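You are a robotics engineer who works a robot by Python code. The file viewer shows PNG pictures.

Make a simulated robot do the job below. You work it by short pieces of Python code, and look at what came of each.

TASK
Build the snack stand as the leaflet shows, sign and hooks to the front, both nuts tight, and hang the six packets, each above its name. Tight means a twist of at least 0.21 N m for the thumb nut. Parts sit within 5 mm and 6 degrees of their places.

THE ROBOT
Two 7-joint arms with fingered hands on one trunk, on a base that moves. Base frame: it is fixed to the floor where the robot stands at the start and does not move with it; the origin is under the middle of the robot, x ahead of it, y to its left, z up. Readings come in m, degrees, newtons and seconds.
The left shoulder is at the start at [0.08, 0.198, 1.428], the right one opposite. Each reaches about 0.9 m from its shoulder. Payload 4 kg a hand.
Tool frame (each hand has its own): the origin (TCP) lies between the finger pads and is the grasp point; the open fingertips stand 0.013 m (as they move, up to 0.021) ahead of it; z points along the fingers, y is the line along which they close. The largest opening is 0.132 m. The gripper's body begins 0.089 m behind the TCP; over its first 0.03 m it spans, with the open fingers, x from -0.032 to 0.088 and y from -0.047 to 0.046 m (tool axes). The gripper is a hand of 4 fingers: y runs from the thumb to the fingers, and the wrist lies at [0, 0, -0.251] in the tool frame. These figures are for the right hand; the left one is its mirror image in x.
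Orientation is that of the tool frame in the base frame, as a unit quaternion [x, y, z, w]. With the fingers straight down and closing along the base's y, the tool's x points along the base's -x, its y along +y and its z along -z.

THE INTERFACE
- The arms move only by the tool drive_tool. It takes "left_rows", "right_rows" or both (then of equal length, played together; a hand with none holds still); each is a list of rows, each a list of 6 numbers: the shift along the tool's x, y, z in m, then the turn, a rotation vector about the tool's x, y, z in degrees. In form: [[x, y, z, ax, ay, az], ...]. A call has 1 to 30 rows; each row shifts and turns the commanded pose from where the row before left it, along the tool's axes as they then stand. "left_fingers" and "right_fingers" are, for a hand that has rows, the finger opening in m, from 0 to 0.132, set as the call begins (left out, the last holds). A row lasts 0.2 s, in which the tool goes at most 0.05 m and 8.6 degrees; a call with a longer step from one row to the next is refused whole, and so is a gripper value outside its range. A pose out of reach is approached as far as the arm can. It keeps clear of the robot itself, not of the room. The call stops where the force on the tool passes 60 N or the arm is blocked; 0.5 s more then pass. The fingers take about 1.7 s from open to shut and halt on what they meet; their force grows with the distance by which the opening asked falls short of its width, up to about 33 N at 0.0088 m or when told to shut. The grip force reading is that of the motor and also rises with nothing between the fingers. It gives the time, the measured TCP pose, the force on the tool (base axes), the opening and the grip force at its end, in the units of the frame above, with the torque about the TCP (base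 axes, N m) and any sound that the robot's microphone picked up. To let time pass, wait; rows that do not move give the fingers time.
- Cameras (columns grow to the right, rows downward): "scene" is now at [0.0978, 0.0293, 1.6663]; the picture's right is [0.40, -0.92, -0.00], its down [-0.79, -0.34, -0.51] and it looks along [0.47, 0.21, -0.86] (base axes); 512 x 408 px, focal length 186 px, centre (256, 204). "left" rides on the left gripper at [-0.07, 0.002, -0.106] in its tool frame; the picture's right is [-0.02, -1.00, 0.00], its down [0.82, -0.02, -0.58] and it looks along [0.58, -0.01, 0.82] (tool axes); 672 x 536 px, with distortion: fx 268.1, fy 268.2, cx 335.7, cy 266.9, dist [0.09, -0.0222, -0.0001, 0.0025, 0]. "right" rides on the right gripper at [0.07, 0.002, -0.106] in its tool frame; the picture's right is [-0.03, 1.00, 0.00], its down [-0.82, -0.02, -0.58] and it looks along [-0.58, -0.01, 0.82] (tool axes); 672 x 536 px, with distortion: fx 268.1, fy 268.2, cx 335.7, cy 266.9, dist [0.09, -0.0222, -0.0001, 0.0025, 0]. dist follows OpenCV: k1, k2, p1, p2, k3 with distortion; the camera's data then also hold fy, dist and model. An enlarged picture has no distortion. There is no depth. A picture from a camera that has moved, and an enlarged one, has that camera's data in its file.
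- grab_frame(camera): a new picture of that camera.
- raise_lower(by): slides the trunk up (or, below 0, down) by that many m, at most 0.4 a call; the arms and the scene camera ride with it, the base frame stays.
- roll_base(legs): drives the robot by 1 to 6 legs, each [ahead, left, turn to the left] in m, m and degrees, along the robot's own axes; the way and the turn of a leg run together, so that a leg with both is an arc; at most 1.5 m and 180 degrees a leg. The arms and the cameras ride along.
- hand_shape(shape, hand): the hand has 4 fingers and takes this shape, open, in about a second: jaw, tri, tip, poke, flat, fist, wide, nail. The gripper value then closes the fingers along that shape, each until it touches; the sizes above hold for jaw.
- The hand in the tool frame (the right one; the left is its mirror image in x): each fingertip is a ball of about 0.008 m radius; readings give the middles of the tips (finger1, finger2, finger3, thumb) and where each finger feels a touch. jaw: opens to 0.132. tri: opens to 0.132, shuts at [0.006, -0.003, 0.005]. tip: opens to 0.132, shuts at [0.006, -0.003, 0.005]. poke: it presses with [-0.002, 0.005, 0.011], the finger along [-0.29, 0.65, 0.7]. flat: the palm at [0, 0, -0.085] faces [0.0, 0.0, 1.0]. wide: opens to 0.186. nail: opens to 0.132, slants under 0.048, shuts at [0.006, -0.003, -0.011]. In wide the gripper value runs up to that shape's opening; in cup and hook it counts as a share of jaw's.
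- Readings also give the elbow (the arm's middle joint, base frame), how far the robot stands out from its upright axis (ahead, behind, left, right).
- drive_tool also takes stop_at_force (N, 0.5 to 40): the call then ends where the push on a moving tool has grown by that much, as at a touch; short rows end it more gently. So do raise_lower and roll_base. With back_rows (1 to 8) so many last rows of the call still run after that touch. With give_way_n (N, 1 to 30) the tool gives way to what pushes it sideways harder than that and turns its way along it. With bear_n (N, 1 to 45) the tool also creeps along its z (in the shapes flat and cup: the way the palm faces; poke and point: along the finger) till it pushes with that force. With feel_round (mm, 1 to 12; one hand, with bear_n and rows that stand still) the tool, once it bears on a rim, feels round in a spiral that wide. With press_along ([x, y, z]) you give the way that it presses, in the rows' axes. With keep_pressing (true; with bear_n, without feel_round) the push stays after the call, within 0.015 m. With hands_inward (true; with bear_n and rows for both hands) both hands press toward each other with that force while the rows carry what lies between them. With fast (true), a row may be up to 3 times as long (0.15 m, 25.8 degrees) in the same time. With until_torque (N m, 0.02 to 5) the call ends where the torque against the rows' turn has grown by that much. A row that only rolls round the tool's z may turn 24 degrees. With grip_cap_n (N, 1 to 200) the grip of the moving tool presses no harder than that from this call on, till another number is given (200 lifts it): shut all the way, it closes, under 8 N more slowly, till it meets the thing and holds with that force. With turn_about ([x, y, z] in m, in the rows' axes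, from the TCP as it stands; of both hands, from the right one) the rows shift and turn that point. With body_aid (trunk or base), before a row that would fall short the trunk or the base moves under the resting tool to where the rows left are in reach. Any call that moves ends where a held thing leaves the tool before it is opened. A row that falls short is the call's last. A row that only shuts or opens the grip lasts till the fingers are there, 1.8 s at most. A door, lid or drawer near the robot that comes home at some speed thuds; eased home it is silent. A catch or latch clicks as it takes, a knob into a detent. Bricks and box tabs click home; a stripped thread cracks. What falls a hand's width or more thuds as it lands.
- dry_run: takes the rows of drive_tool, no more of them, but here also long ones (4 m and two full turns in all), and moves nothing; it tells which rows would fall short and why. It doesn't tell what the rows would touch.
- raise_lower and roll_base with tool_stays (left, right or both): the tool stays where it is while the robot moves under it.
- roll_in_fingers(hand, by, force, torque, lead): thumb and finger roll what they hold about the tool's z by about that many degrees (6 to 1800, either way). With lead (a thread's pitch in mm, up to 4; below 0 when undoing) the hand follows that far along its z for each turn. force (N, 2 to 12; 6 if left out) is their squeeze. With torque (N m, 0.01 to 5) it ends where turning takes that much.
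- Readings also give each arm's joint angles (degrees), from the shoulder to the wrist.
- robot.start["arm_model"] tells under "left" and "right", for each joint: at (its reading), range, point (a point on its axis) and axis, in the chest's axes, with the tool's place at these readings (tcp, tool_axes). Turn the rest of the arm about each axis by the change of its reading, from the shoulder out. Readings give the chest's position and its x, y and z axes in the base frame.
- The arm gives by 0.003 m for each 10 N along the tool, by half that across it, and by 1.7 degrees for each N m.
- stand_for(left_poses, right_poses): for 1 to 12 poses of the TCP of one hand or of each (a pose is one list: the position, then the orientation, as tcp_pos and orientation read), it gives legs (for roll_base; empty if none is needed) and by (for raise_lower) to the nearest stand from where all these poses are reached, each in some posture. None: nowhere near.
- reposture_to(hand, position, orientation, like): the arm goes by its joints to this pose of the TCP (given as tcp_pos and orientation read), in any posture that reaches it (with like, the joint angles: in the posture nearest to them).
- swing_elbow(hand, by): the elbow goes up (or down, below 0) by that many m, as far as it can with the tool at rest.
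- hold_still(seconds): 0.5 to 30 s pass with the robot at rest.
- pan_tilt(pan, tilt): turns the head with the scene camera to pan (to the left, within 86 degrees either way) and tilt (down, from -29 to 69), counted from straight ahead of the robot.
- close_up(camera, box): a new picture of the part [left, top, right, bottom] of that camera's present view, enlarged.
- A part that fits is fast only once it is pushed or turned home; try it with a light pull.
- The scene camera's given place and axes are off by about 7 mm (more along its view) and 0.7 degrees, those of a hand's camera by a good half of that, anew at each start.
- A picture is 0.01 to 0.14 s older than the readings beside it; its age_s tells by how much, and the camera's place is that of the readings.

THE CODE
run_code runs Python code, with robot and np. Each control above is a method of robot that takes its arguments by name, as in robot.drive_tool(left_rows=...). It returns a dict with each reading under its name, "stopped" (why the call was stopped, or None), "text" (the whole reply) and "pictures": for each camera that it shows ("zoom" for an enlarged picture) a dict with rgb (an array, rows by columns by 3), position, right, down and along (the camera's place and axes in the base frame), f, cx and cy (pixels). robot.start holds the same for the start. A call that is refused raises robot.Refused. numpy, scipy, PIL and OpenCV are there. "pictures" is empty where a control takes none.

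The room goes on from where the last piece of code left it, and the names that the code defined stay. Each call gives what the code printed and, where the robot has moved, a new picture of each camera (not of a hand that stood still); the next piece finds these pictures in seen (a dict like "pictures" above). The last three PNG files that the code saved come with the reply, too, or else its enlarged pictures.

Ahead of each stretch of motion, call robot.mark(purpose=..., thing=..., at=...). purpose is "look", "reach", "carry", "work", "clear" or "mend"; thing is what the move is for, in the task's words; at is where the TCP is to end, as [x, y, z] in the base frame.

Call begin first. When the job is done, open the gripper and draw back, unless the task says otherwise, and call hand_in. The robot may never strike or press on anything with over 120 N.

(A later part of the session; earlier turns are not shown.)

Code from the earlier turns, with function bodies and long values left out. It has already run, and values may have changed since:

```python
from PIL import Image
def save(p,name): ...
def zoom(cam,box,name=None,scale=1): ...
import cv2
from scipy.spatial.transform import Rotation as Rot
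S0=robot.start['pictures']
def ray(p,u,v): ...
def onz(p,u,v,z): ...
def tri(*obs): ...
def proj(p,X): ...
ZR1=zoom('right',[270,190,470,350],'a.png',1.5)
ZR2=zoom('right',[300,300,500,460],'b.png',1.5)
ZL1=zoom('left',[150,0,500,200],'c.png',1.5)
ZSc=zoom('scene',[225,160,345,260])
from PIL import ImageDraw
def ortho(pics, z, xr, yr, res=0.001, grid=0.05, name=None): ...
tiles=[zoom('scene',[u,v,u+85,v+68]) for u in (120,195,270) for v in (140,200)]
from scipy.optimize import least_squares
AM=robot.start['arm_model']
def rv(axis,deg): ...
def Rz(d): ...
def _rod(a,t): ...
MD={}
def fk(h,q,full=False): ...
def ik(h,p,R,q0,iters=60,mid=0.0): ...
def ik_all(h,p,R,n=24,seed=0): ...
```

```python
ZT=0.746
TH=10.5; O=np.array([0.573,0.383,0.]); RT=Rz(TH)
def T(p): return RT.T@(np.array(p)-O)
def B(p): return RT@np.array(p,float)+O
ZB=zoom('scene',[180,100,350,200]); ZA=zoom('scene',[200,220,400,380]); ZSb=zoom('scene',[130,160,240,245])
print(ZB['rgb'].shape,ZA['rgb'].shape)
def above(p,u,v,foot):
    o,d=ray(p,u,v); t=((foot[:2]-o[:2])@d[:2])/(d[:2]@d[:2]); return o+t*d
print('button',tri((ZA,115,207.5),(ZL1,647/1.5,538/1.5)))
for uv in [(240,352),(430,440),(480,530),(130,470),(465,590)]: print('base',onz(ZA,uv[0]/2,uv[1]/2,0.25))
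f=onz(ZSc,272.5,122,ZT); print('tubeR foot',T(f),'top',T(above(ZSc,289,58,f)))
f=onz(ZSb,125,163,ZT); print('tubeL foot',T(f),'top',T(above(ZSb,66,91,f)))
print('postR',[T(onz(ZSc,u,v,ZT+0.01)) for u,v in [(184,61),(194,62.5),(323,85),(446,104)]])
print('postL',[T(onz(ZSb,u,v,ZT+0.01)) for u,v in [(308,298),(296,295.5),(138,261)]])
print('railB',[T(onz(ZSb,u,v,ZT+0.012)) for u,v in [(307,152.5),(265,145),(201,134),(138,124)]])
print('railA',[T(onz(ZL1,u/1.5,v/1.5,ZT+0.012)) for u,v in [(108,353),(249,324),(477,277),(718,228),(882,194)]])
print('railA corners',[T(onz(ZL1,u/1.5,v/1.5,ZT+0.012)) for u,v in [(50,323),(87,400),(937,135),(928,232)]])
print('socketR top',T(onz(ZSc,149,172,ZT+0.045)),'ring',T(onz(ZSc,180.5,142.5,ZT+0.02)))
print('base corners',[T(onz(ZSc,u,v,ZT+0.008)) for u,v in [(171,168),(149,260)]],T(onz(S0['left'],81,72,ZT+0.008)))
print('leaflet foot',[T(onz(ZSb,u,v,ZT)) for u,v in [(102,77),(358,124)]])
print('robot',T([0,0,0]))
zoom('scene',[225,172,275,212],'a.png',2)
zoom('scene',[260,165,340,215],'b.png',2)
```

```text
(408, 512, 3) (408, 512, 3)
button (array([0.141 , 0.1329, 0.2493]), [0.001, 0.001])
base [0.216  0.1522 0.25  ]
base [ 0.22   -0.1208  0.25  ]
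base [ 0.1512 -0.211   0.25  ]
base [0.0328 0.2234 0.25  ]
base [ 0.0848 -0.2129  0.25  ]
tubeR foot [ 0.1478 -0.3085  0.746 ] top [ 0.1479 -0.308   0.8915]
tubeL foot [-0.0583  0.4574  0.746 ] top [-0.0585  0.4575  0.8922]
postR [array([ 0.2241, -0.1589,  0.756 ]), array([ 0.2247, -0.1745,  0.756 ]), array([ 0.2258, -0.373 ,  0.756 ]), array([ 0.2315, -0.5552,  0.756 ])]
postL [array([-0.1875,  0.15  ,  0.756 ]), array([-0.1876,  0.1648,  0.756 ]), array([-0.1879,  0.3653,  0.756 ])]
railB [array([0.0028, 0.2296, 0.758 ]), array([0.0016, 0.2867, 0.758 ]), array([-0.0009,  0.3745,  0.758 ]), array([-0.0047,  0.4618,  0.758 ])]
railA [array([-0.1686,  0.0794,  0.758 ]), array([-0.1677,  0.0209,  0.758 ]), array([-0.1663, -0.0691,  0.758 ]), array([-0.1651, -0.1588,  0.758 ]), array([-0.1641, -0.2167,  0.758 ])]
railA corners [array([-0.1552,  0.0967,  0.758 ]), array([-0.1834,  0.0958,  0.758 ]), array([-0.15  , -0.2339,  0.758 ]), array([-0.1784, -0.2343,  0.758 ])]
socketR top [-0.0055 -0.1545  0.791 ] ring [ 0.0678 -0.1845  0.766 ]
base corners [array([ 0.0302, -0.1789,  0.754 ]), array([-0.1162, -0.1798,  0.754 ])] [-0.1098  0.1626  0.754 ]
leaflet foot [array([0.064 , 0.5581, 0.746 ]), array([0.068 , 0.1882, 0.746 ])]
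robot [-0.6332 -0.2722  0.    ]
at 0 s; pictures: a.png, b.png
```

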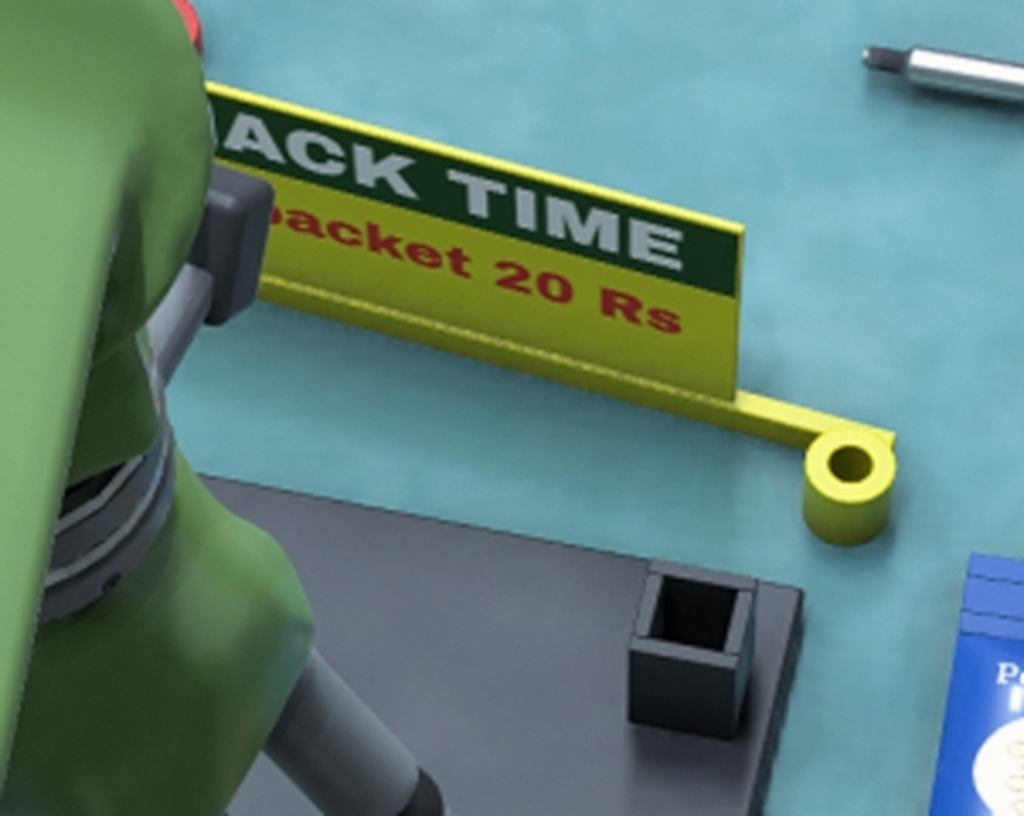

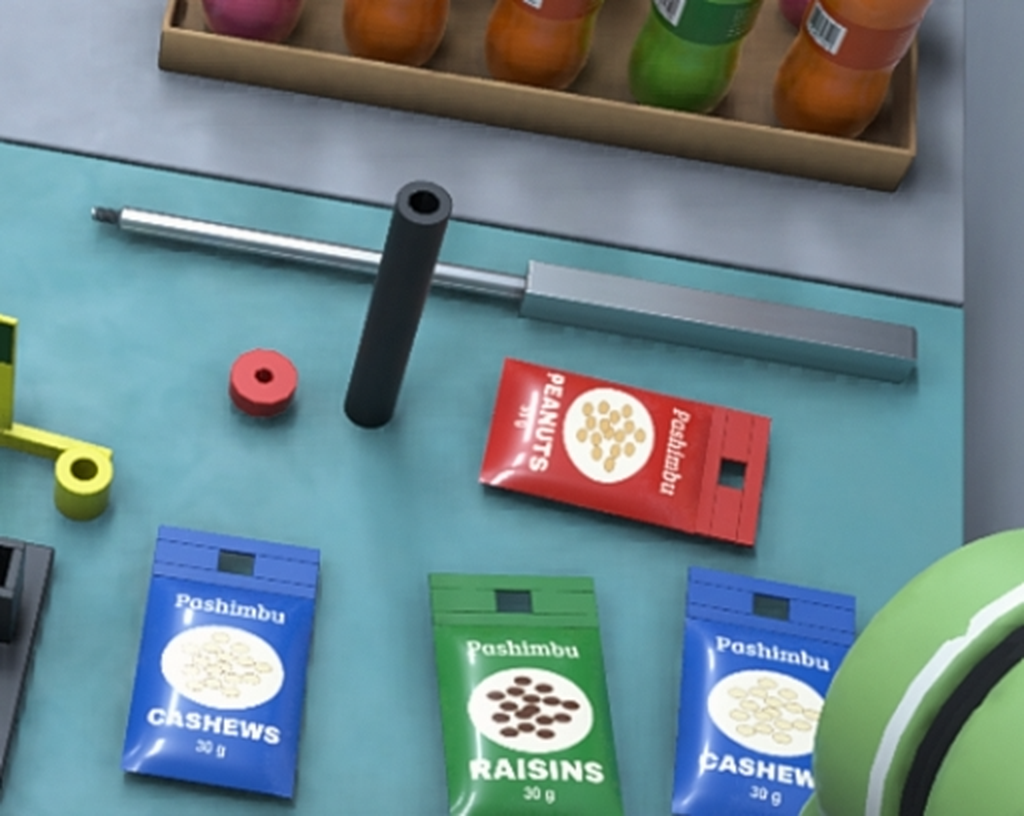

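```python
def wrap(a): return (a+180)%360-180
def pk1(w,u,v):
    u=u-w*(w@u); v=v-w*(w@v); return np.degrees(np.arctan2(w@np.cross(u,v),u@v))
for h,m in MD.items():
    er=m['pt'][5]-m['pt'][1]; er[2]=0; er/=np.linalg.norm(er); m['yaw0']=np.degrees(np.arctan2(er[1],er[0]))
    P=[np.array([(m['pt'][i]-m['pt'][1])@er,(m['pt'][i]-m['pt'][1])[2]]) for i in (1,2,3,5)]
    m['L']=[np.linalg.norm(P[i+1]-P[i]) for i in range(3)]
    m['th0']=[np.degrees(np.arctan2(*(P[i+1]-P[i])[::-1])) for i in range(3)]
    m['woff']=m['R'].T@(m['pt'][5]-m['tcp'])
    print(h,m['yaw0'],m['L'],m['th0'],m['woff'])
PHI=np.arange(-80,81,4.)
def aik(h,p,R,phis=PHI):
    "chest frame; returns list of (phi,branch,q,margin)"
    m=MD[h]; W=p+R@m['woff']-m['pt'][1]; out=[]
    yaw=np.degrees(np.arctan2(W[1],W[0])); r=np.hypot(W[0],W[1]); z=W[2]
    q1=m['at'][0]+wrap(yaw-m['yaw0'])*np.sign(m['ax'][0][2]); L=m['L']
    if abs(q1)>107: return out
    R1=_rod(m['ax'][0],np.radians(q1-m['at'][0]))
    for ph in phis:
        e=np.array([r-L[2]*np.cos(np.radians(ph)),z-L[2]*np.sin(np.radians(ph))]); d=np.linalg.norm(e)
        c=(d*d-L[0]**2-L[1]**2)/(2*L[0]*L[1])
        if abs(c)>1: continue
        b=np.arccos(c); t2=np.degrees(np.arctan2(e[1],e[0])-np.arctan2(L[1]*np.sin(b),L[0]+L[1]*np.cos(b))); t3=t2+np.degrees(b)
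        d2=wrap(t2-m['th0'][0]); d3=wrap(t3-m['th0'][1]-d2); d4=wrap(ph-m['th0'][2]-d2-d3)
        q=np.r_[q1,m['at'][1:4]+[d2,d3,d4],0,0,0]
        mg=min((q[:4]-m['rng'][:4,0]).min(),(m['rng'][:4,1]-q[:4]).min())
        if mg<0: continue
        G=(R1@_rod(m['ax'][1],np.radians(d2+d3+d4))).T@R@m['R'].T
        a5,a6,a7=m['ax'][4:]; t=G@a7; k=a5@a6
        al=(k*(a6@a7)-a5@t)/(k*k-1); be=(k*(a5@t)-a6@a7)/(k*k-1); n=np.cross(a5,a6)
        g2=(1-al*al-be*be-2*al*be*k)/(n@n)
        if g2<0: continue
        for s in (1,-1):
            cc=al*a5+be*a6+s*np.sqrt(g2)*n
            d6=pk1(a6,a7,cc); d5=pk1(a5,cc,t)
            H=(_rod(a5,np.radians(d5))@_rod(a6,np.radians(d6))).T@G; x=np.cross(a7,a6); d7=pk1(a7,x,H@x)
            qq=q.copy(); qq[4:]=wrap(m['at'][4:]+[d5,d6,d7])
            mg2=min(mg,(m['rng'][4:,1]-np.abs(qq[4:])).min())
            if mg2>=0: out.append((ph,int(np.sign(qq[5])),qq,mg2))
    return out
for h in MD:
    s=aik(h,MD[h]['tcp'],MD[h]['R']); print(h,[(a,b,np.round(c).astype(int).tolist()) for a,b,c,d in s][-6:])
def ax2R(x=None,y=None,z=None):
    n=lambda a:np.array(a,float)/np.linalg.norm(a)
    z=n(z)
    if x is not None: y=n(np.cross(z,x)); x=np.cross(y,z)
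    else: x=n(np.cross(y,z)); y=np.cross(z,x)
    return np.c_[x,y,z]
def at_stand(h,p,R,st):
    u,v,hd,zc=st; Q=Rz(hd); return aik(h,Q.T@(np.array(p)-[u,v,zc]),Q.T@R)
def summ(s):
    o=''
    for b in (1,-1):
        t=[x for x in s if x[1]==b]
        if t:
            best=max(t,key=lambda x:x[3]); o+=' %s[%d..%d]m%d'%('+' if b>0 else '-',t[0][0],t[-1][0],best[3])
    return o or ' no'
DN=[0,0,-1];UP=[0,0,1];U=[1,0,0];V=[0,1,0]
K={'postR pick':('right',[0.227,-0.405,0.757],ax2R(x=V,z=DN)),
'postR ins v':('right',[0,-0.148,0.91],ax2R(x=UP,z=V)),
'postR ins u':('right',[0,-0.148,0.91],ax2R(x=UP,z=U)),
'postL pick':('left',[-0.188,0.40,0.757],ax2R(x=V,z=DN)),
'postL ins u':('left',[0,0.148,0.91],ax2R(x=DN,z=U)),
'railB pick':('left',[0,0.375,0.757],ax2R(x=V,z=DN)),
'railB top':('left',[0,0,1.17],ax2R(x=V,z=DN)),
'railB pick2':('left',[0,0.375,0.757],ax2R(x=[0,-1,0],z=DN)),
'railB top2':('left',[0,0,1.17],ax2R(x=[0,-1,0],z=DN)),
'railA pick':('right',[-0.166,-0.07,0.757],ax2R(x=V,z=DN)),
'railA top':('right',[0,0,1.17],ax2R(x=V,z=DN)),
'railA pick2':('right',[-0.166,-0.07,0.757],ax2R(x=[0,-1,0],z=DN)),
'railA top2':('right',[0,0,1.17],ax2R(x=[0,-1,0],z=DN)),
}
for st in [(-0.38,-0.15,0,1.33),(-0.42,-0.15,0,1.25),(-0.42,0,0,1.25),(-0.52,0.15,0,1.33),(-0.52,0.15,0,1.43),(-0.55,0,0,1.33)]:
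    print(st)
    for k,(h,p,R) in K.items(): print('   ',k,summ(at_stand(h,p,R,st)))
```

```text
left 11.976132444203357 [np.float64(0.16797619177061215), np.float64(0.1717143107254274), np.float64(0.30721083895172063)] [np.float64(-130.62070046608974), np.float64(-47.49947168351664), np.float64(14.843271380377823)] [ 0.      0.0001 -0.2513]
right 19.358063777534408 [np.float64(0.16800861140159223), np.float64(0.17173843440999156), np.float64(0.30728985552561794)] [np.float64(-124.47608761003957), np.float64(-47.048186881758646), np.float64(18.067103723807804)] [-0.     -0.     -0.2514]
left [(np.float64(12.0), -1, [12, -45, 78, 76, 53, -139, 132]), (np.float64(12.0), 1, [12, -45, 78, 76, 126, 139, -156]), (np.float64(16.0), -1, [12, -39, 68, 84, 60, -148, 138]), (np.float64(16.0), 1, [12, -39, 68, 84, 120, 148, -162]), (np.float64(20.0), -1, [12, -32, 56, 92, 69, -159, 147]), (np.float64(20.0), 1, [12, -32, 56, 92, 111, 159, -171])]
right [(np.float64(12.0), -1, [-19, -44, 81, 72, 54, -139, -17]), (np.float64(12.0), 1, [-19, -44, 81, 72, 127, 139, 56]), (np.float64(16.0), -1, [-19, -38, 71, 80, 60, -148, -11]), (np.float64(16.0), 1, [-19, -38, 71, 80, 120, 148, 49]), (np.float64(20.0), -1, [-19, -31, 60, 88, 69, -159, -1]), (np.float64(20.0), 1, [-19, -31, 60, 88, 111, 159, 40])]
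(-0.38, -0.15, 0, 1.33)
    postR pick  +[-28..-16]m13 -[-28..-16]m33
    postR ins v  +[-40..-16]m29 -[-40..-16]m35
    postR ins u  +[-44..-20]m31 -[-44..-20]m31
    postL pick  +[-24..0]m24 -[-24..0]m34
    postL ins u  +[-36..-28]m15 -[-36..-28]m15
    railB pick  +[-24..-4]m21 -[-24..-4]m49
    railB top  no
    railB pick2  +[-24..-4]m21 -[-24..-4]m12
    railB top2  no
    railA pick  +[-20..0]m18 -[-20..0]m42
    railA top  no
    railA pick2  +[-20..0]m24 -[-20..0]m42
    railA top2  no
(-0.42, -0.15, 0, 1.25)
    postR pick  +[-20..-8]m18 -[-20..-8]m34
    postR ins v  +[-28..-4]m31 -[-28..-4]m32
    postR ins u  +[-24..-4]m37 -[-24..-4]m17
    postL pick  +[-8..16]m31 -[-8..16]m35
    postL ins u  +[-16..-12]m14 -[-16..-12]m16
    railB pick  +[-12..8]m31 -[-12..8]m42
    railB top  no
    railB pick2  +[-12..8]m31 -[-12..-8]m4
    railB top2  no
    railA pick  +[-4..8]m9 -[-4..16]m31
    railA top  no
    railA pick2  +[-4..16]m31 -[-4..16]m31
    railA top2  no
(-0.42, 0, 0, 1.25)
    postR pick  no
    postR ins v  no
    postR ins u  +[-16..-12]m15 -[-16..-12]m11
    postL pick  +[-4..16]m24 -[-4..16]m24
    postL ins u  +[-16..-16]m9 -[-16..-16]m9
    railB pick  +[-8..16]m31 -[-8..16]m35
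    railB top  no
    railB pick2  +[-8..16]m31 -[-4..16]m18
    railB top2  no
    railA pick  +[4..16]m15 -[0..16]m24
    railA top  no
    railA pick2  +[0..16]m24 -[0..16]m24
    railA top2  no
(-0.52, 0.15, 0, 1.33)
    postR pick  no
    postR ins v  no
    postR ins u  +[-44..-20]m27 -[-44..-20]m34
    postL pick  +[-20..0]m24 -[-20..0]m40
    postL ins u  +[-40..-16]m41 -[-40..-16]m30
    railB pick  +[-24..-4]m21 -[-24..-4]m49
    railB top  +[20..20]m3 -[20..20]m3
    railB pick2  +[-24..-4]m21 -[-24..-4]m25
    railB top2  +[20..20]m3 -[20..20]m3
    railA pick  +[-20..0]m24 -[-20..0]m42
    railA top  no
    railA pick2  +[-20..0]m24 -[-20..0]m27
    railA top2  no
(-0.52, 0.15, 0, 1.43)
    postR pick  no
    postR ins v  no
    postR ins u  +[-56..-40]m44 -[-56..-40]m14
    postL pick  +[-44..-16]m13 -[-44..-16]m39
    postL ins u  +[-52..-40]m43 -[-52..-40]m43
    railB pick  +[-36..-24]m9 -[-36..-24]m31
    railB top  +[12..20]m14 -[12..20]m15
    railB pick2  +[-36..-24]m9 -[-36..-24]m13
    railB top2  +[12..20]m15 -[12..20]m15
    railA pick  +[-40..-16]m13 -[-40..-16]m42
    railA top  no
    railA pick2  +[-40..-16]m13 -[-40..-16]m16
    railA top2  no
(-0.55, 0, 0, 1.33)
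    postR pick  no
    postR ins v  no
    postR ins u  +[-44..-20]m35 -[-44..-20]m34
    postL pick  +[-24..0]m24 -[-24..0]m46
    postL ins u  +[-44..-20]m35 -[-44..-20]m33
    railB pick  +[-24..-12]m15 -[-24..-12]m42
    railB top  no
    railB pick2  +[-24..-12]m15 -[-16..-12]m3
    railB top2  no
    railA pick  +[-12..0]m9 -[-24..0]m44
    railA top  no
    railA pick2  +[-24..0]m24 -[-24..0]m44
    railA top2  no
at 0 s; pictures: none, as the robot has not moved
```

```python
from scipy.spatial.transform import Slerp
from scipy.ndimage import gaussian_filter1d
ST=dict(robot.start); LOG=[]
def pose(h): return T(ST[h+'_tcp_pos']), RT.T@Rot.from_quat(ST[h+'_orientation']).as_matrix()
def stand():
    x,y,hd=ST['robot x, y, heading']; c=T(ST['chest position']); a=np.array(ST['chest axes'][0]); return np.array([c[0],c[1],np.degrees(np.arctan2(a[1],a[0]))-TH,c[2]])
def upd(r,show=True,hands=('left','right')):
    ST.update({k:v for k,v in r.items() if k not in('pictures','text')})
    if show:
        print('t',r.get('clock'),'stopped:',r['stopped'],'stand',np.round(stand(),3))
        for h in hands:
            p,R=pose(h)
            print(' ',h,p,'x',np.round(R[:,0],3),'z',np.round(R[:,2],3),'F',np.round(RT.T@ST[h+'_ft_force'],1),'M',np.round(RT.T@ST[h+'_ft_torque'],2),'w',ST[h+'_grip_width'],'gf',ST[h+'_gripper_force'],'q',np.round(ST[h+'_joint angles']).astype(int),'elb',np.round(T(ST[h+'_elbow']),3))
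        ex={k:v for k,v in r.items() if k not in robot.start and v is not None}
        if ex: print('  extra',ex)
    return r
def ang(A,Bm): return np.degrees(np.linalg.norm(Rot.from_matrix(A.T@Bm).as_rotvec()))
def dense(h,wps,vs,ws,rnd,start=None):
    p0,R0=start if start is not None else pose(h); P=[p0];Rs=[R0]
    for p,R in wps: P.append(P[-1] if p is None else np.array(p,float)); Rs.append(Rs[-1] if R is None else R)
    c=np.r_[0,np.cumsum([max(np.linalg.norm(P[i+1]-P[i])/vs,ang(Rs[i],Rs[i+1])/ws,1e-3) for i in range(len(P)-1)])]
    s=np.linspace(0,c[-1],400); Pd=np.c_[[np.interp(s,c,np.array(P)[:,k]) for k in range(3)]].T
    Q=Slerp(c,Rot.from_matrix(Rs))(s).as_quat()
    for i in range(1,len(Q)):
        if Q[i]@Q[i-1]<0: Q[i]*=-1
    if rnd>0 and len(P)>2:
        sg=min(rnd/c[-1]*400,60); k=int(4*sg)+1
        def sm(A):
            E=np.r_[2*A[0]-A[k:0:-1],A,2*A[-1]-A[-2:-k-2:-1]]; return gaussian_filter1d(E,sg,axis=0)[k:-k]
        Pd=sm(Pd);Q=sm(Q)
    return c[-1],Pd,Q/np.linalg.norm(Q,axis=1)[:,None]
def sample(d,n):
    c,Pd,Q=d; w=np.ones(n)
    if n>=4: w[0]=0.55;w[-1]=0.35;w[-2]=0.75
    s=np.r_[0,np.cumsum(w)]/w.sum()*399; i=np.arange(400)
    P=np.c_[[np.interp(s,i,Pd[:,k]) for k in range(3)]].T; R=Rot.from_quat(np.c_[[np.interp(s,i,Q[:,k]) for k in range(4)]].T).as_matrix()
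    return P,R
def torows(P,R): return [np.r_[R[i].T@(P[i+1]-P[i]),np.degrees(Rot.from_matrix(R[i].T@R[i+1]).as_rotvec())].tolist() for i in range(len(P)-1)]
def plan(left=None,right=None,vs=0.04,ws=7.5,rnd=0.7,nmin=1):
    D={h:dense(h,w,vs,ws,rnd) for h,w in (('left',left),('right',right)) if w is not None}
    c=max(d[0] for d in D.values()); n=max(int(np.ceil(c+(1.35 if c>2.5 else 0))),nmin)
    return {h:sample(d,n) for h,d in D.items()}
def track(h,P,R,st=None,q0=None,verbose=True):
    "best continuous joint path by DP; reports least margin"
    st=stand() if st is None else st; q0=np.array(ST[h+'_joint angles']) if q0 is None else q0
    cur=[(0,q0,[q0],[99],[0])]
    for i in range(1,len(P)):
        s=at_stand(h,P[i],R[i],st); nx=[]
        for ph,b,q,mg in s:
            c=[(co+np.sum((q-qq)**2)/200+30/(mg+3),pa,ms,ps) for co,qq,pa,ms,ps in cur if np.abs(q-qq).max()<45]
            if c:
                co,pa,ms,ps=min(c,key=lambda x:x[0]); nx.append((co,q,pa+[q],ms+[mg],ps+[ph]))
        if not nx:
            if verbose: print(h,'no continuous path at',i,'of',len(P)-1,P[i],summ(s),np.round(min(cur,key=lambda x:x[0])[1]))
            return None
        cur=nx
    co,q,pa,ms,ps=min(cur,key=lambda x:x[0])
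    if verbose: print(h,'ok, least margin',round(min(ms)),'at',int(np.argmin(ms)),'end q',np.round(q).astype(int),'phi',[int(x) for x in ps[1:]])
    return pa
def dry(pl):
    for h,(P,R) in pl.items(): track(h,P,R)
    n=len(next(iter(pl.values()))[0])-1
    r=robot.dry_run(**{h+'_rows':torows(*v)[:30] for h,v in pl.items()}); print(n,'rows; dry:',r['text'][:600]); return r
def go(pl,show=True,hold=0,**kw):
    rows={h:torows(*v)+[[0]*6]*hold for h,v in pl.items()}; n=len(next(iter(rows.values())))
    for i in range(0,n,30):
        r=robot.drive_tool(**{h+'_rows':v[i:i+30] for h,v in rows.items()},**kw)
        upd(r,show and (i+30>=n or r['stopped'] is not None),hands=tuple(rows))
        if r['stopped']: break
    return r
def mark(purpose,thing,at): robot.mark(purpose=purpose,thing=thing,at=[round(float(x),4) for x in B(at)])
def drive(u,v,hd=0,**kw):
    s=stand(); d=Rz(-(s[2]+(hd-s[2])/2))@np.array([u-s[0],v-s[1],0])
    return upd(robot.roll_base(legs=[[float(d[0]),float(d[1]),float(hd-s[2])]],**kw))
def toT(p):
    p=dict(p); p['position']=T(p['position'])
    for k in('right','down','along'): p[k]=RT.T@np.array(p[k])
    return p
def snap(cam,box=None):
    r=robot.grab_frame(camera=cam) if box is None else robot.close_up(camera=cam,box=[int(round(b)) for b in box])
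    p=toT(r['pictures'][cam if box is None else 'zoom']); p['cam']=cam; p['key']=(cam,ST['clock']); p['st']={k:v for k,v in ST.items() if k not in('pictures','arm_model','text')}
    LOG.append(p); return p
def show(p,name,scale=1.5):
    im=Image.fromarray(p['rgb']); im.resize((int(im.width*scale),int(im.height*scale)),Image.LANCZOS).save(name)
def tiles_of(cam,n=3):
    W,H=(512,408) if cam=='scene' else (672,536)
    return [snap(cam,[W*i/n,H*j/n,W*(i+1)/n,H*(j+1)/n]) for i in range(n) for j in range(n)]
V0={c:[snap(c)]+tiles_of(c) for c in('left','right')}
V0['scene']=[snap('scene')]+[snap('scene',[u,v,u+85,v+68]) for u in (120,195,270) for v in (140,200)]
print(stand())
mark('reach','posts',[-0.03,-0.24,1.0])
r=drive(-0.41,-0.15,0); print(r['text'])
```

```text
[ -0.6322  -0.271  -10.5      1.4281]
t 3.2 stopped: None stand [-0.409 -0.149 -0.2    1.424]
  left [-0.0335  0.1085  0.9998] x [-1.     0.005  0.002] z [-0.002  0.    -1.   ] F [ 0.1 -0.4 -0.2] M [-0.02  0.01  0.02] w 0.1317 gf 0.1 q [  12  -39   69   83   61 -148  139] elb [-0.322  0.047  1.166]
  right [-0.0342 -0.2443  1.007 ] x [-1.     0.003  0.004] z [-0.004 -0.002 -1.   ] F [-0.5  0.9  0.3] M [0.01 0.02 0.04] w 0.132 gf 0.2 q [-19 -36  68  83 116 153  45] elb [-0.312 -0.344  1.164]
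clock: 3.2
left_tcp_pos: [0.5203, 0.4836, 0.9998]
left_orientation: [-0.089, 0.996, 0.0, -0.001]
left_ft_force: [0.2, -0.4, -0.2]
left_ft_torque: [-0.02, 0.01, 0.02]
left_grip_width: 0.1317
left_gripper_force: 0.1
left_shape: jaw
left_fingertips: [[-0.0185, 0.0736, 0.0052], [0.0186, 0.0742, 0.0052], [0.0174, -0.0737, 0.005], [-0.0184, -0.0741, 0.0058]]
left_joint angles: [11.9, -39.4, 69.3, 83.0, 60.6, -148.5, 138.6]
left_elbow: [0.2483, 0.3706, 1.1661]
right_tcp_pos: [0.5839, 0.1366, 1.007]
right_orientation: [-0.09, 0.996, -0.001, -0.002]
right_ft_force: [-0.7, 0.8, 0.3]
right_ft_torque: [0.01, 0.02, 0.04]
right_grip_width: 0.132
right_gripper_force: 0.2
right_shape: jaw
right_fingertips: [[0.0184, 0.0741, 0.0052], [-0.0184, 0.0735, 0.0048], [-0.0181, -0.0738, 0.0051], [0.018, -0.0738, 0.0055]]
right_joint angles: [-19.4, -35.8, 67.7, 82.6, 115.9, 152.7, 45.3]
right_elbow: [0.3291, -0.012, 1.1637]
trunk travel left (down, up): [-0.834, 0.006]
robot x, y, heading: [0.1968, 0.1608, 10.2]
stands out: [0.474, 0.275, 0.345, 0.299]
chest position: [0.198, 0.162, 1.424]
chest axes: [[0.9839, 0.1788, -0.0024], [-0.1788, 0.9839, -0.0012], [0.0021, 0.0017, 1.0]]
head pan, tilt: [23.6, 59.0]
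at 3 s; pictures: scene, right, left, 052_zoom.png, 053_zoom.png, 054_zoom.png
```

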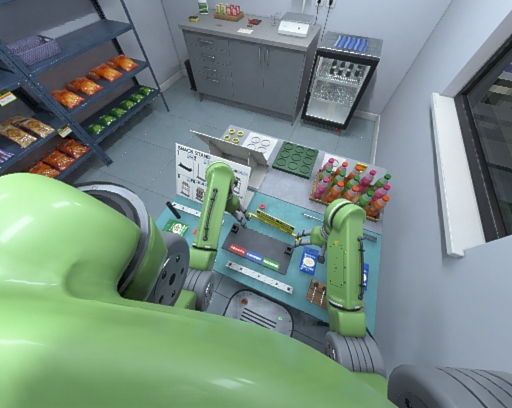

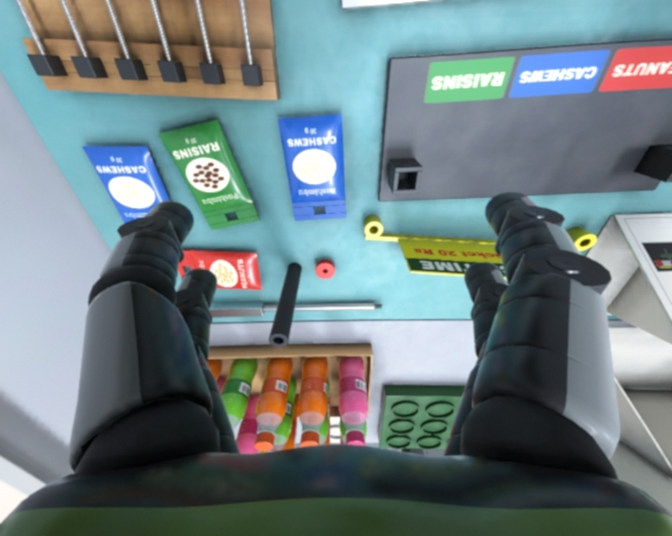

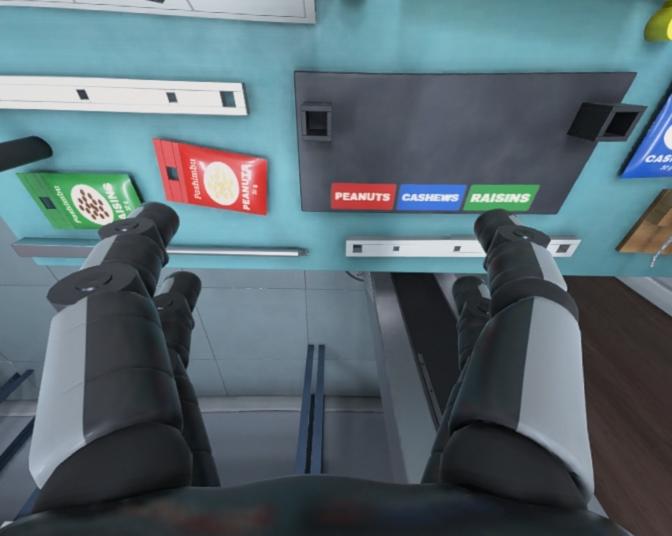

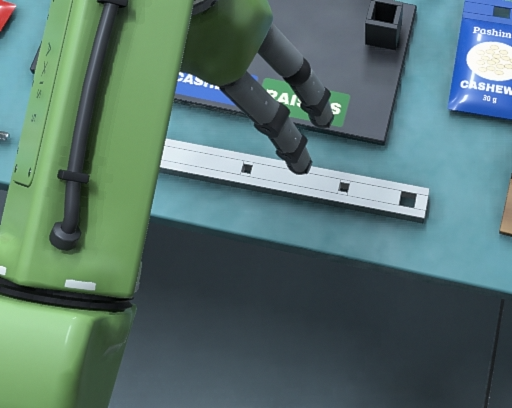

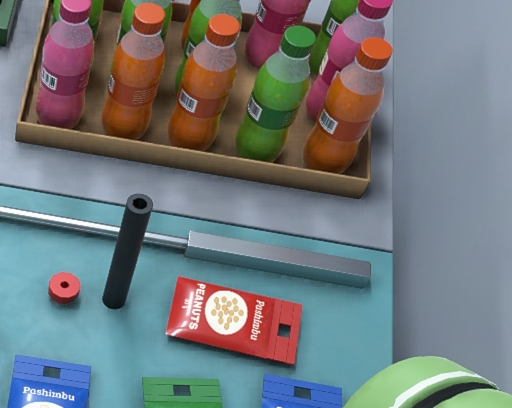

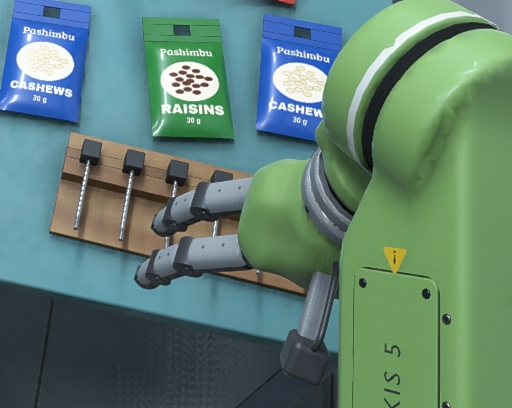

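```python
def views(cam):
    if cam=='scene':
        f=snap('scene'); cs=proj(f,np.array([[u,v,0.75] for u in(-0.2,0.26) for v in(-0.58,0.55)]))
        u0,v0=np.clip(cs.min(0),0,None); u1,v1=np.minimum(cs.max(0),[512,408])
        return [f]+[snap('scene',[min(u,512-85),min(v,408-68),min(u,512-85)+85,min(v,408-68)+68]) for u in np.arange(int(u0),u1,80) for v in np.arange(int(v0),v1,64)]
    return [snap(cam)]+tiles_of(cam)
def camxy(p,P):
    X=np.atleast_2d(P)-p['position']; return np.c_[X@p['right'],X@p['down']]/(X@p['along'])[:,None]
XR=(-0.24,0.28);YR=(-0.6,0.6);RES=0.0005;ZO=0.756
VIEWS=[]
sift=cv2.SIFT_create(contrastThreshold=0.02)
def addview(ps,name):
    im=np.array(ortho(ps[1:],ZO,XR,YR,RES,grid=0)); g=cv2.cvtColor(im,cv2.COLOR_RGB2GRAY)
    mask=cv2.erode((im.sum(2)>0).astype(np.uint8),np.ones((15,15)))
    kp,de=sift.detectAndCompute(g,mask); pt=np.array([k.pt for k in kp]); sz=np.array([k.size for k in kp]); ok=sz<14
    pt=pt[ok]-0.25;de=de[ok]
    P=np.c_[XR[1]-pt[:,1]*RES,YR[1]-pt[:,0]*RES,np.full(len(pt),ZO)]
    VIEWS.append(dict(name=name,cam=ps[0]['cam'],p=ps[0],ps=ps,P=P,xy=camxy(ps[0],P),de=de,an=np.array([k.angle for k in kp])[ok],im=im)); return len(pt)
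V1={c:views(c) for c in('left','right','scene')}
for n,VV in(('0',V0),('1',V1)):
    for c in VV: print(n,c,addview(VV[c],c+n))
from scipy.spatial import cKDTree
MATCH={}
def match(i,j,gate=0.03):
    a,b=VIEWS[i],VIEWS[j]; t=cKDTree(b['P'][:,:2]); out=[]
    for k,l in enumerate(t.query_ball_point(a['P'][:,:2],gate)):
        if len(l)<2: continue
        l=np.array(l); d=np.linalg.norm(b['de'][l]-a['de'][k],axis=1); o=np.argsort(d)
        if d[o[0]]<230 and d[o[0]]<0.7*d[o[1]] and abs(wrap(a['an'][k]-b['an'][l[o[0]]]))<15: out.append((k,l[o[0]]))
    return np.array(out,int).reshape(-1,2)
for i in range(len(VIEWS)):
    for j in range(i): MATCH[i,j]=match(i,j); print(VIEWS[i]['name'],VIEWS[j]['name'],len(MATCH[i,j]),end='; ')
for n,i in zip('abc',(3,4,5)): Image.fromarray(VIEWS[i]['im']).resize((1400,607),Image.LANCZOS).save(n+'.png')
```

```text
0 left 430
0 right 1784
0 scene 9252
1 left 1620
1 right 2066
1 scene 8385
right0 left0 15; scene0 left0 22; scene0 right0 223; left1 left0 122; left1 right0 49; left1 scene0 102; right1 left0 76; right1 right0 187; right1 scene0 264; right1 left1 155; scene1 left0 167; scene1 right0 106; scene1 scene0 609; scene1 left1 246; scene1 right1 286;
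at 3 s; pictures: a.png, b.png, c.png
```

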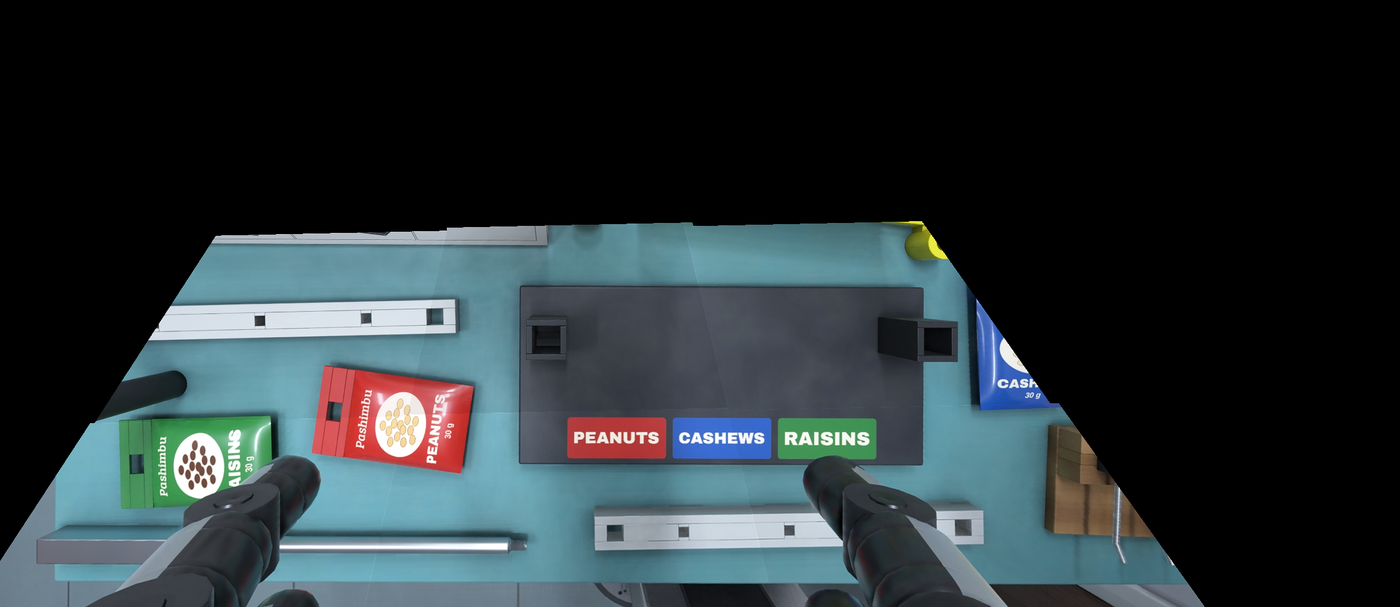

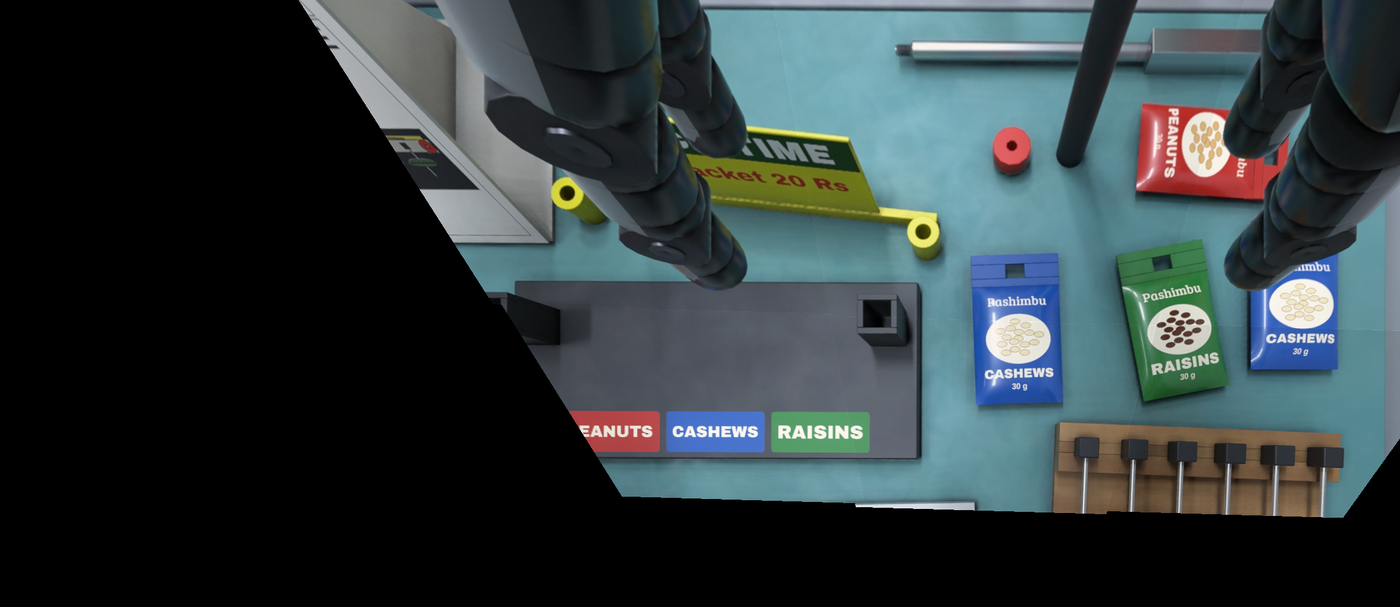

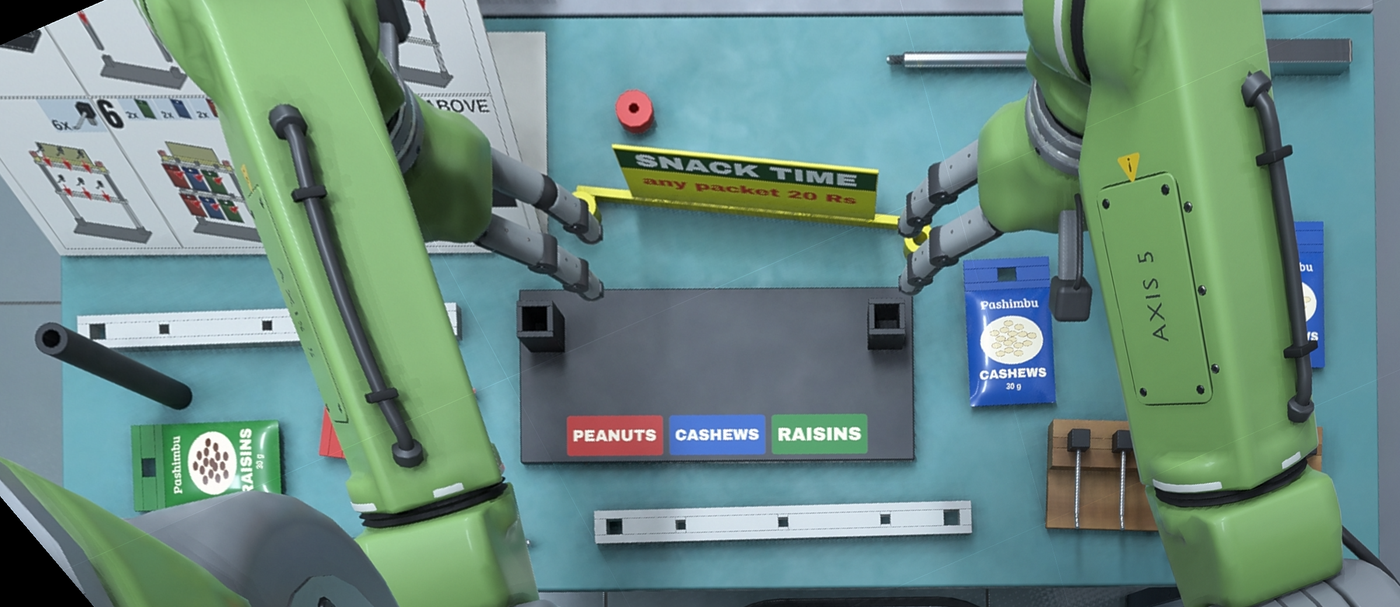

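```python
CAMS=['left','right','scene']; CAL={c:np.zeros(6) for c in CAMS}; VN={}
def Rc(p):
    M=np.c_[p['right'],p['down'],p['along']]; u,s,vt=np.linalg.svd(M); return u@vt
def corr_pose(p,e,n):
    R=Rc(p); d=e+n; return p['position']+R@d[:3], R@Rot.from_rotvec(d[3:]).as_matrix()
def C(p,own=True):
    o,R=corr_pose(p,CAL[p['cam']],VN.get(p['key'],np.zeros(6)) if own else np.zeros(6)); q=dict(p); q.update(position=o,right=R[:,0],down=R[:,1],along=R[:,2]); return q
def tracks(use):
    par={}
    def f(a):
        while par.setdefault(a,a)!=a: par[a]=par[par[a]]; a=par[a]
        return a
    for (i,j),m in MATCH.items():
        if i in use and j in use:
            for a,b in m: par[f((i,int(a)))]=f((j,int(b)))
    G={}
    for a in list(par): G.setdefault(f(a),[]).append(a)
    return [g for g in G.values() if len(set(x[0] for x in g))==len(g)]
def BA(use=None,sp=0.0006,sr=0.1,iters=3):
    use=list(range(len(VIEWS))) if use is None else use; tr=tracks(use); nv=len(use); ix={v:k for k,v in enumerate(use)}
    x=np.r_[np.concatenate([CAL[c] for c in CAMS]),np.zeros(6*nv)]
    sig=np.r_[[0.003]*3,[np.radians(0.35)]*3,[0.003]*3,[np.radians(0.35)]*3,[0.005,0.005,0.009],[np.radians(0.6)]*3,np.tile([sp]*3+[np.radians(sr)]*3,nv)]
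    for it,thr in enumerate([0.004,0.0012,0.0007,0.0006][:iters+1]):
        ti=np.array([k for k,g in enumerate(tr) for o in g]); vi=np.array([ix[o[0]] for g in tr for o in g]); xy=np.array([VIEWS[o[0]]['xy'][o[1]] for g in tr for o in g]); h=np.c_[xy,np.ones(len(xy))]; h/=np.linalg.norm(h,axis=1)[:,None]
        def geo(x):
            ps=[corr_pose(VIEWS[v]['p'],x[6*CAMS.index(VIEWS[v]['cam']):][:6],x[18+6*k:24+6*k]) for k,v in enumerate(use)]
            o=np.array([a for a,b in ps])[vi]; R=np.array([b for a,b in ps])[vi]; d=np.einsum('nij,nj->ni',R,h)
            M=np.eye(3)-d[:,:,None]*d[:,None,:]; A=np.zeros((len(tr),3,3)); b=np.zeros((len(tr),3)); np.add.at(A,ti,M); np.add.at(b,ti,np.einsum('nij,nj->ni',M,o))
            A[:,2,2]+=1e-5;b[:,2]+=1e-5*ZO
            X=np.linalg.solve(A,b[:,:,None])[:,:,0]; return X,np.einsum('nij,nj->ni',M,X[ti]-o)
        def res(z):
            e=geo(z*sig)[1]/0.0004; n=np.linalg.norm(e,axis=1)[:,None]+1e-9; return np.r_[(e*np.sqrt(np.log1p(n*n))/n).ravel(),z]
        s=least_squares(res,x/sig,max_nfev=15); x=s.x*sig; X,e=geo(x); en=np.linalg.norm(e,axis=1); mx=np.zeros(len(tr)); np.maximum.at(mx,ti,en)
        ok=(mx<thr)&(X[:,2]>0.73)&(X[:,2]<0.95); trp=tr; tr=[g for g,k in zip(tr,ok) if k]
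    cov=np.sqrt(np.diag(np.linalg.inv(s.jac.T@s.jac)))*sig
    f=lambda a:np.round(np.r_[a[:3]*1000,np.degrees(a[3:])],2)
    for k,c in enumerate(CAMS): CAL[c]=x[6*k:6*k+6]; print(c,f(CAL[c]),'+-',f(cov[6*k:6*k+6]))
    for k,v in enumerate(use): VN[VIEWS[v]['p']['key']]=x[18+6*k:24+6*k]; print(' ',VIEWS[v]['name'],f(x[18+6*k:24+6*k]),(vi==k).sum())
    print(len(tr),'tracks, median err mm',np.median(en)*1000)
    return X[ok],tr
X,tr=BA()
lab=X[(np.abs(X[:,1])<0.13)&(X[:,0]<-0.07)&(X[:,0]>-0.115)]; A=np.c_[np.ones(len(lab)),lab[:,1]]; print('label z',np.median(lab[:,2]),np.std(lab[:,2]),np.linalg.lstsq(A,lab[:,2],rcond=None)[0])
```

```text
left [ 2.29 -0.04  1.11  0.11 -0.05 -0.17] +- [1.95 2.12 2.04 0.2  0.15 0.15]
right [ 2.38 -0.65  0.15 -0.01  0.11  0.07] +- [2.1  2.05 2.13 0.16 0.15 0.14]
scene [-1.75 -4.67 -5.71  0.02  0.41  0.6 ] +- [2.44 2.34 2.4  0.14 0.18 0.15]
  left0 [ 0.16  0.03 -0.18 -0.    0.01  0.01] 143
  right0 [ 0.14  0.07 -0.01 -0.03  0.02  0.05] 288
  scene0 [-0.03  0.02  0.28  0.02  0.02  0.01] 709
  left1 [-0.07 -0.03  0.22  0.01 -0.02 -0.02] 323
  right1 [-0.05 -0.09  0.02  0.03 -0.01 -0.04] 501
  scene1 [ 0.   -0.09 -0.31 -0.02 -0.01  0.  ] 629
1074 tracks, median err mm 0.05899650711800953
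label z 0.7652844409078263 0.000511539794605549 [0.7653 0.006 ]
at 3 s; pictures: none, as the robot has not moved
```

```python
def orth(ps,z,cu,cv,hu,hv,res=0.0004,grid=0.01):
    ps=[C(p) for p in (ps if isinstance(ps,list) else [ps])]
    ps=sorted(ps,key=lambda p:p['f'])
    im=ortho(ps,z,(cu-hu,cu+hu),(cv-hv,cv+hv),res,grid=0); d=ImageDraw.Draw(im,'RGBA')
    st=max(1,int(np.ceil(40*res/grid))) if grid else 1
    if grid:
        for k in range(int(np.ceil((cu-hu)/grid)),int(np.floor((cu+hu)/grid))+1):
            y=(cu+hu-k*grid)/res; d.line([(0,y),(im.width,y)],fill=(255,255,0,90 if k%st==0 else 35))
            if k%st==0: d.text((2,y),'%.3f'%(k*grid),fill=(255,255,0,255))
        for k in range(int(np.ceil((cv-hv)/grid)),int(np.floor((cv+hv)/grid))+1):
            x=(cv+hv-k*grid)/res; d.line([(x,0),(x,im.height)],fill=(255,255,0,90 if k%st==0 else 35))
            if k%st==0: d.text((x+2,2),'%.3f'%(k*grid),fill=(255,255,0,255))
    return im
def sheet(ims,name,cols=None):
    cols=cols or len(ims); w=max(i.width for i in ims);h=max(i.height for i in ims); rows=-(-len(ims)//cols)
    S=Image.new('RGB',(w*cols+4*(cols-1),h*rows+4*(rows-1)))
    for k,i in enumerate(ims): S.paste(i,((k%cols)*(w+4),(k//cols)*(h+4)))
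    S.save(name)
sheet([orth(v,0.772,0.24,-0.38,0.11,0.24,0.0005) for v in (V0['scene'],V0['right'])],'a.png',1)
sheet([orth(v,0.772,-0.17,0.36,0.06,0.24,0.0005) for v in (V0['scene'],V1['left'])],'b.png',1)
sheet([orth(v,0.805,-0.005,-0.152,0.03,0.03,0.0002) for v in (V1['scene'],V1['right'],V1['left'])]+[orth(v,0.805,-0.005,0.142,0.03,0.03,0.0002) for v in (V1['scene'],V1['right'],V1['left'])],'c.png',3)
```

```text
at 3 s; pictures: a.png, b.png, c.png
```

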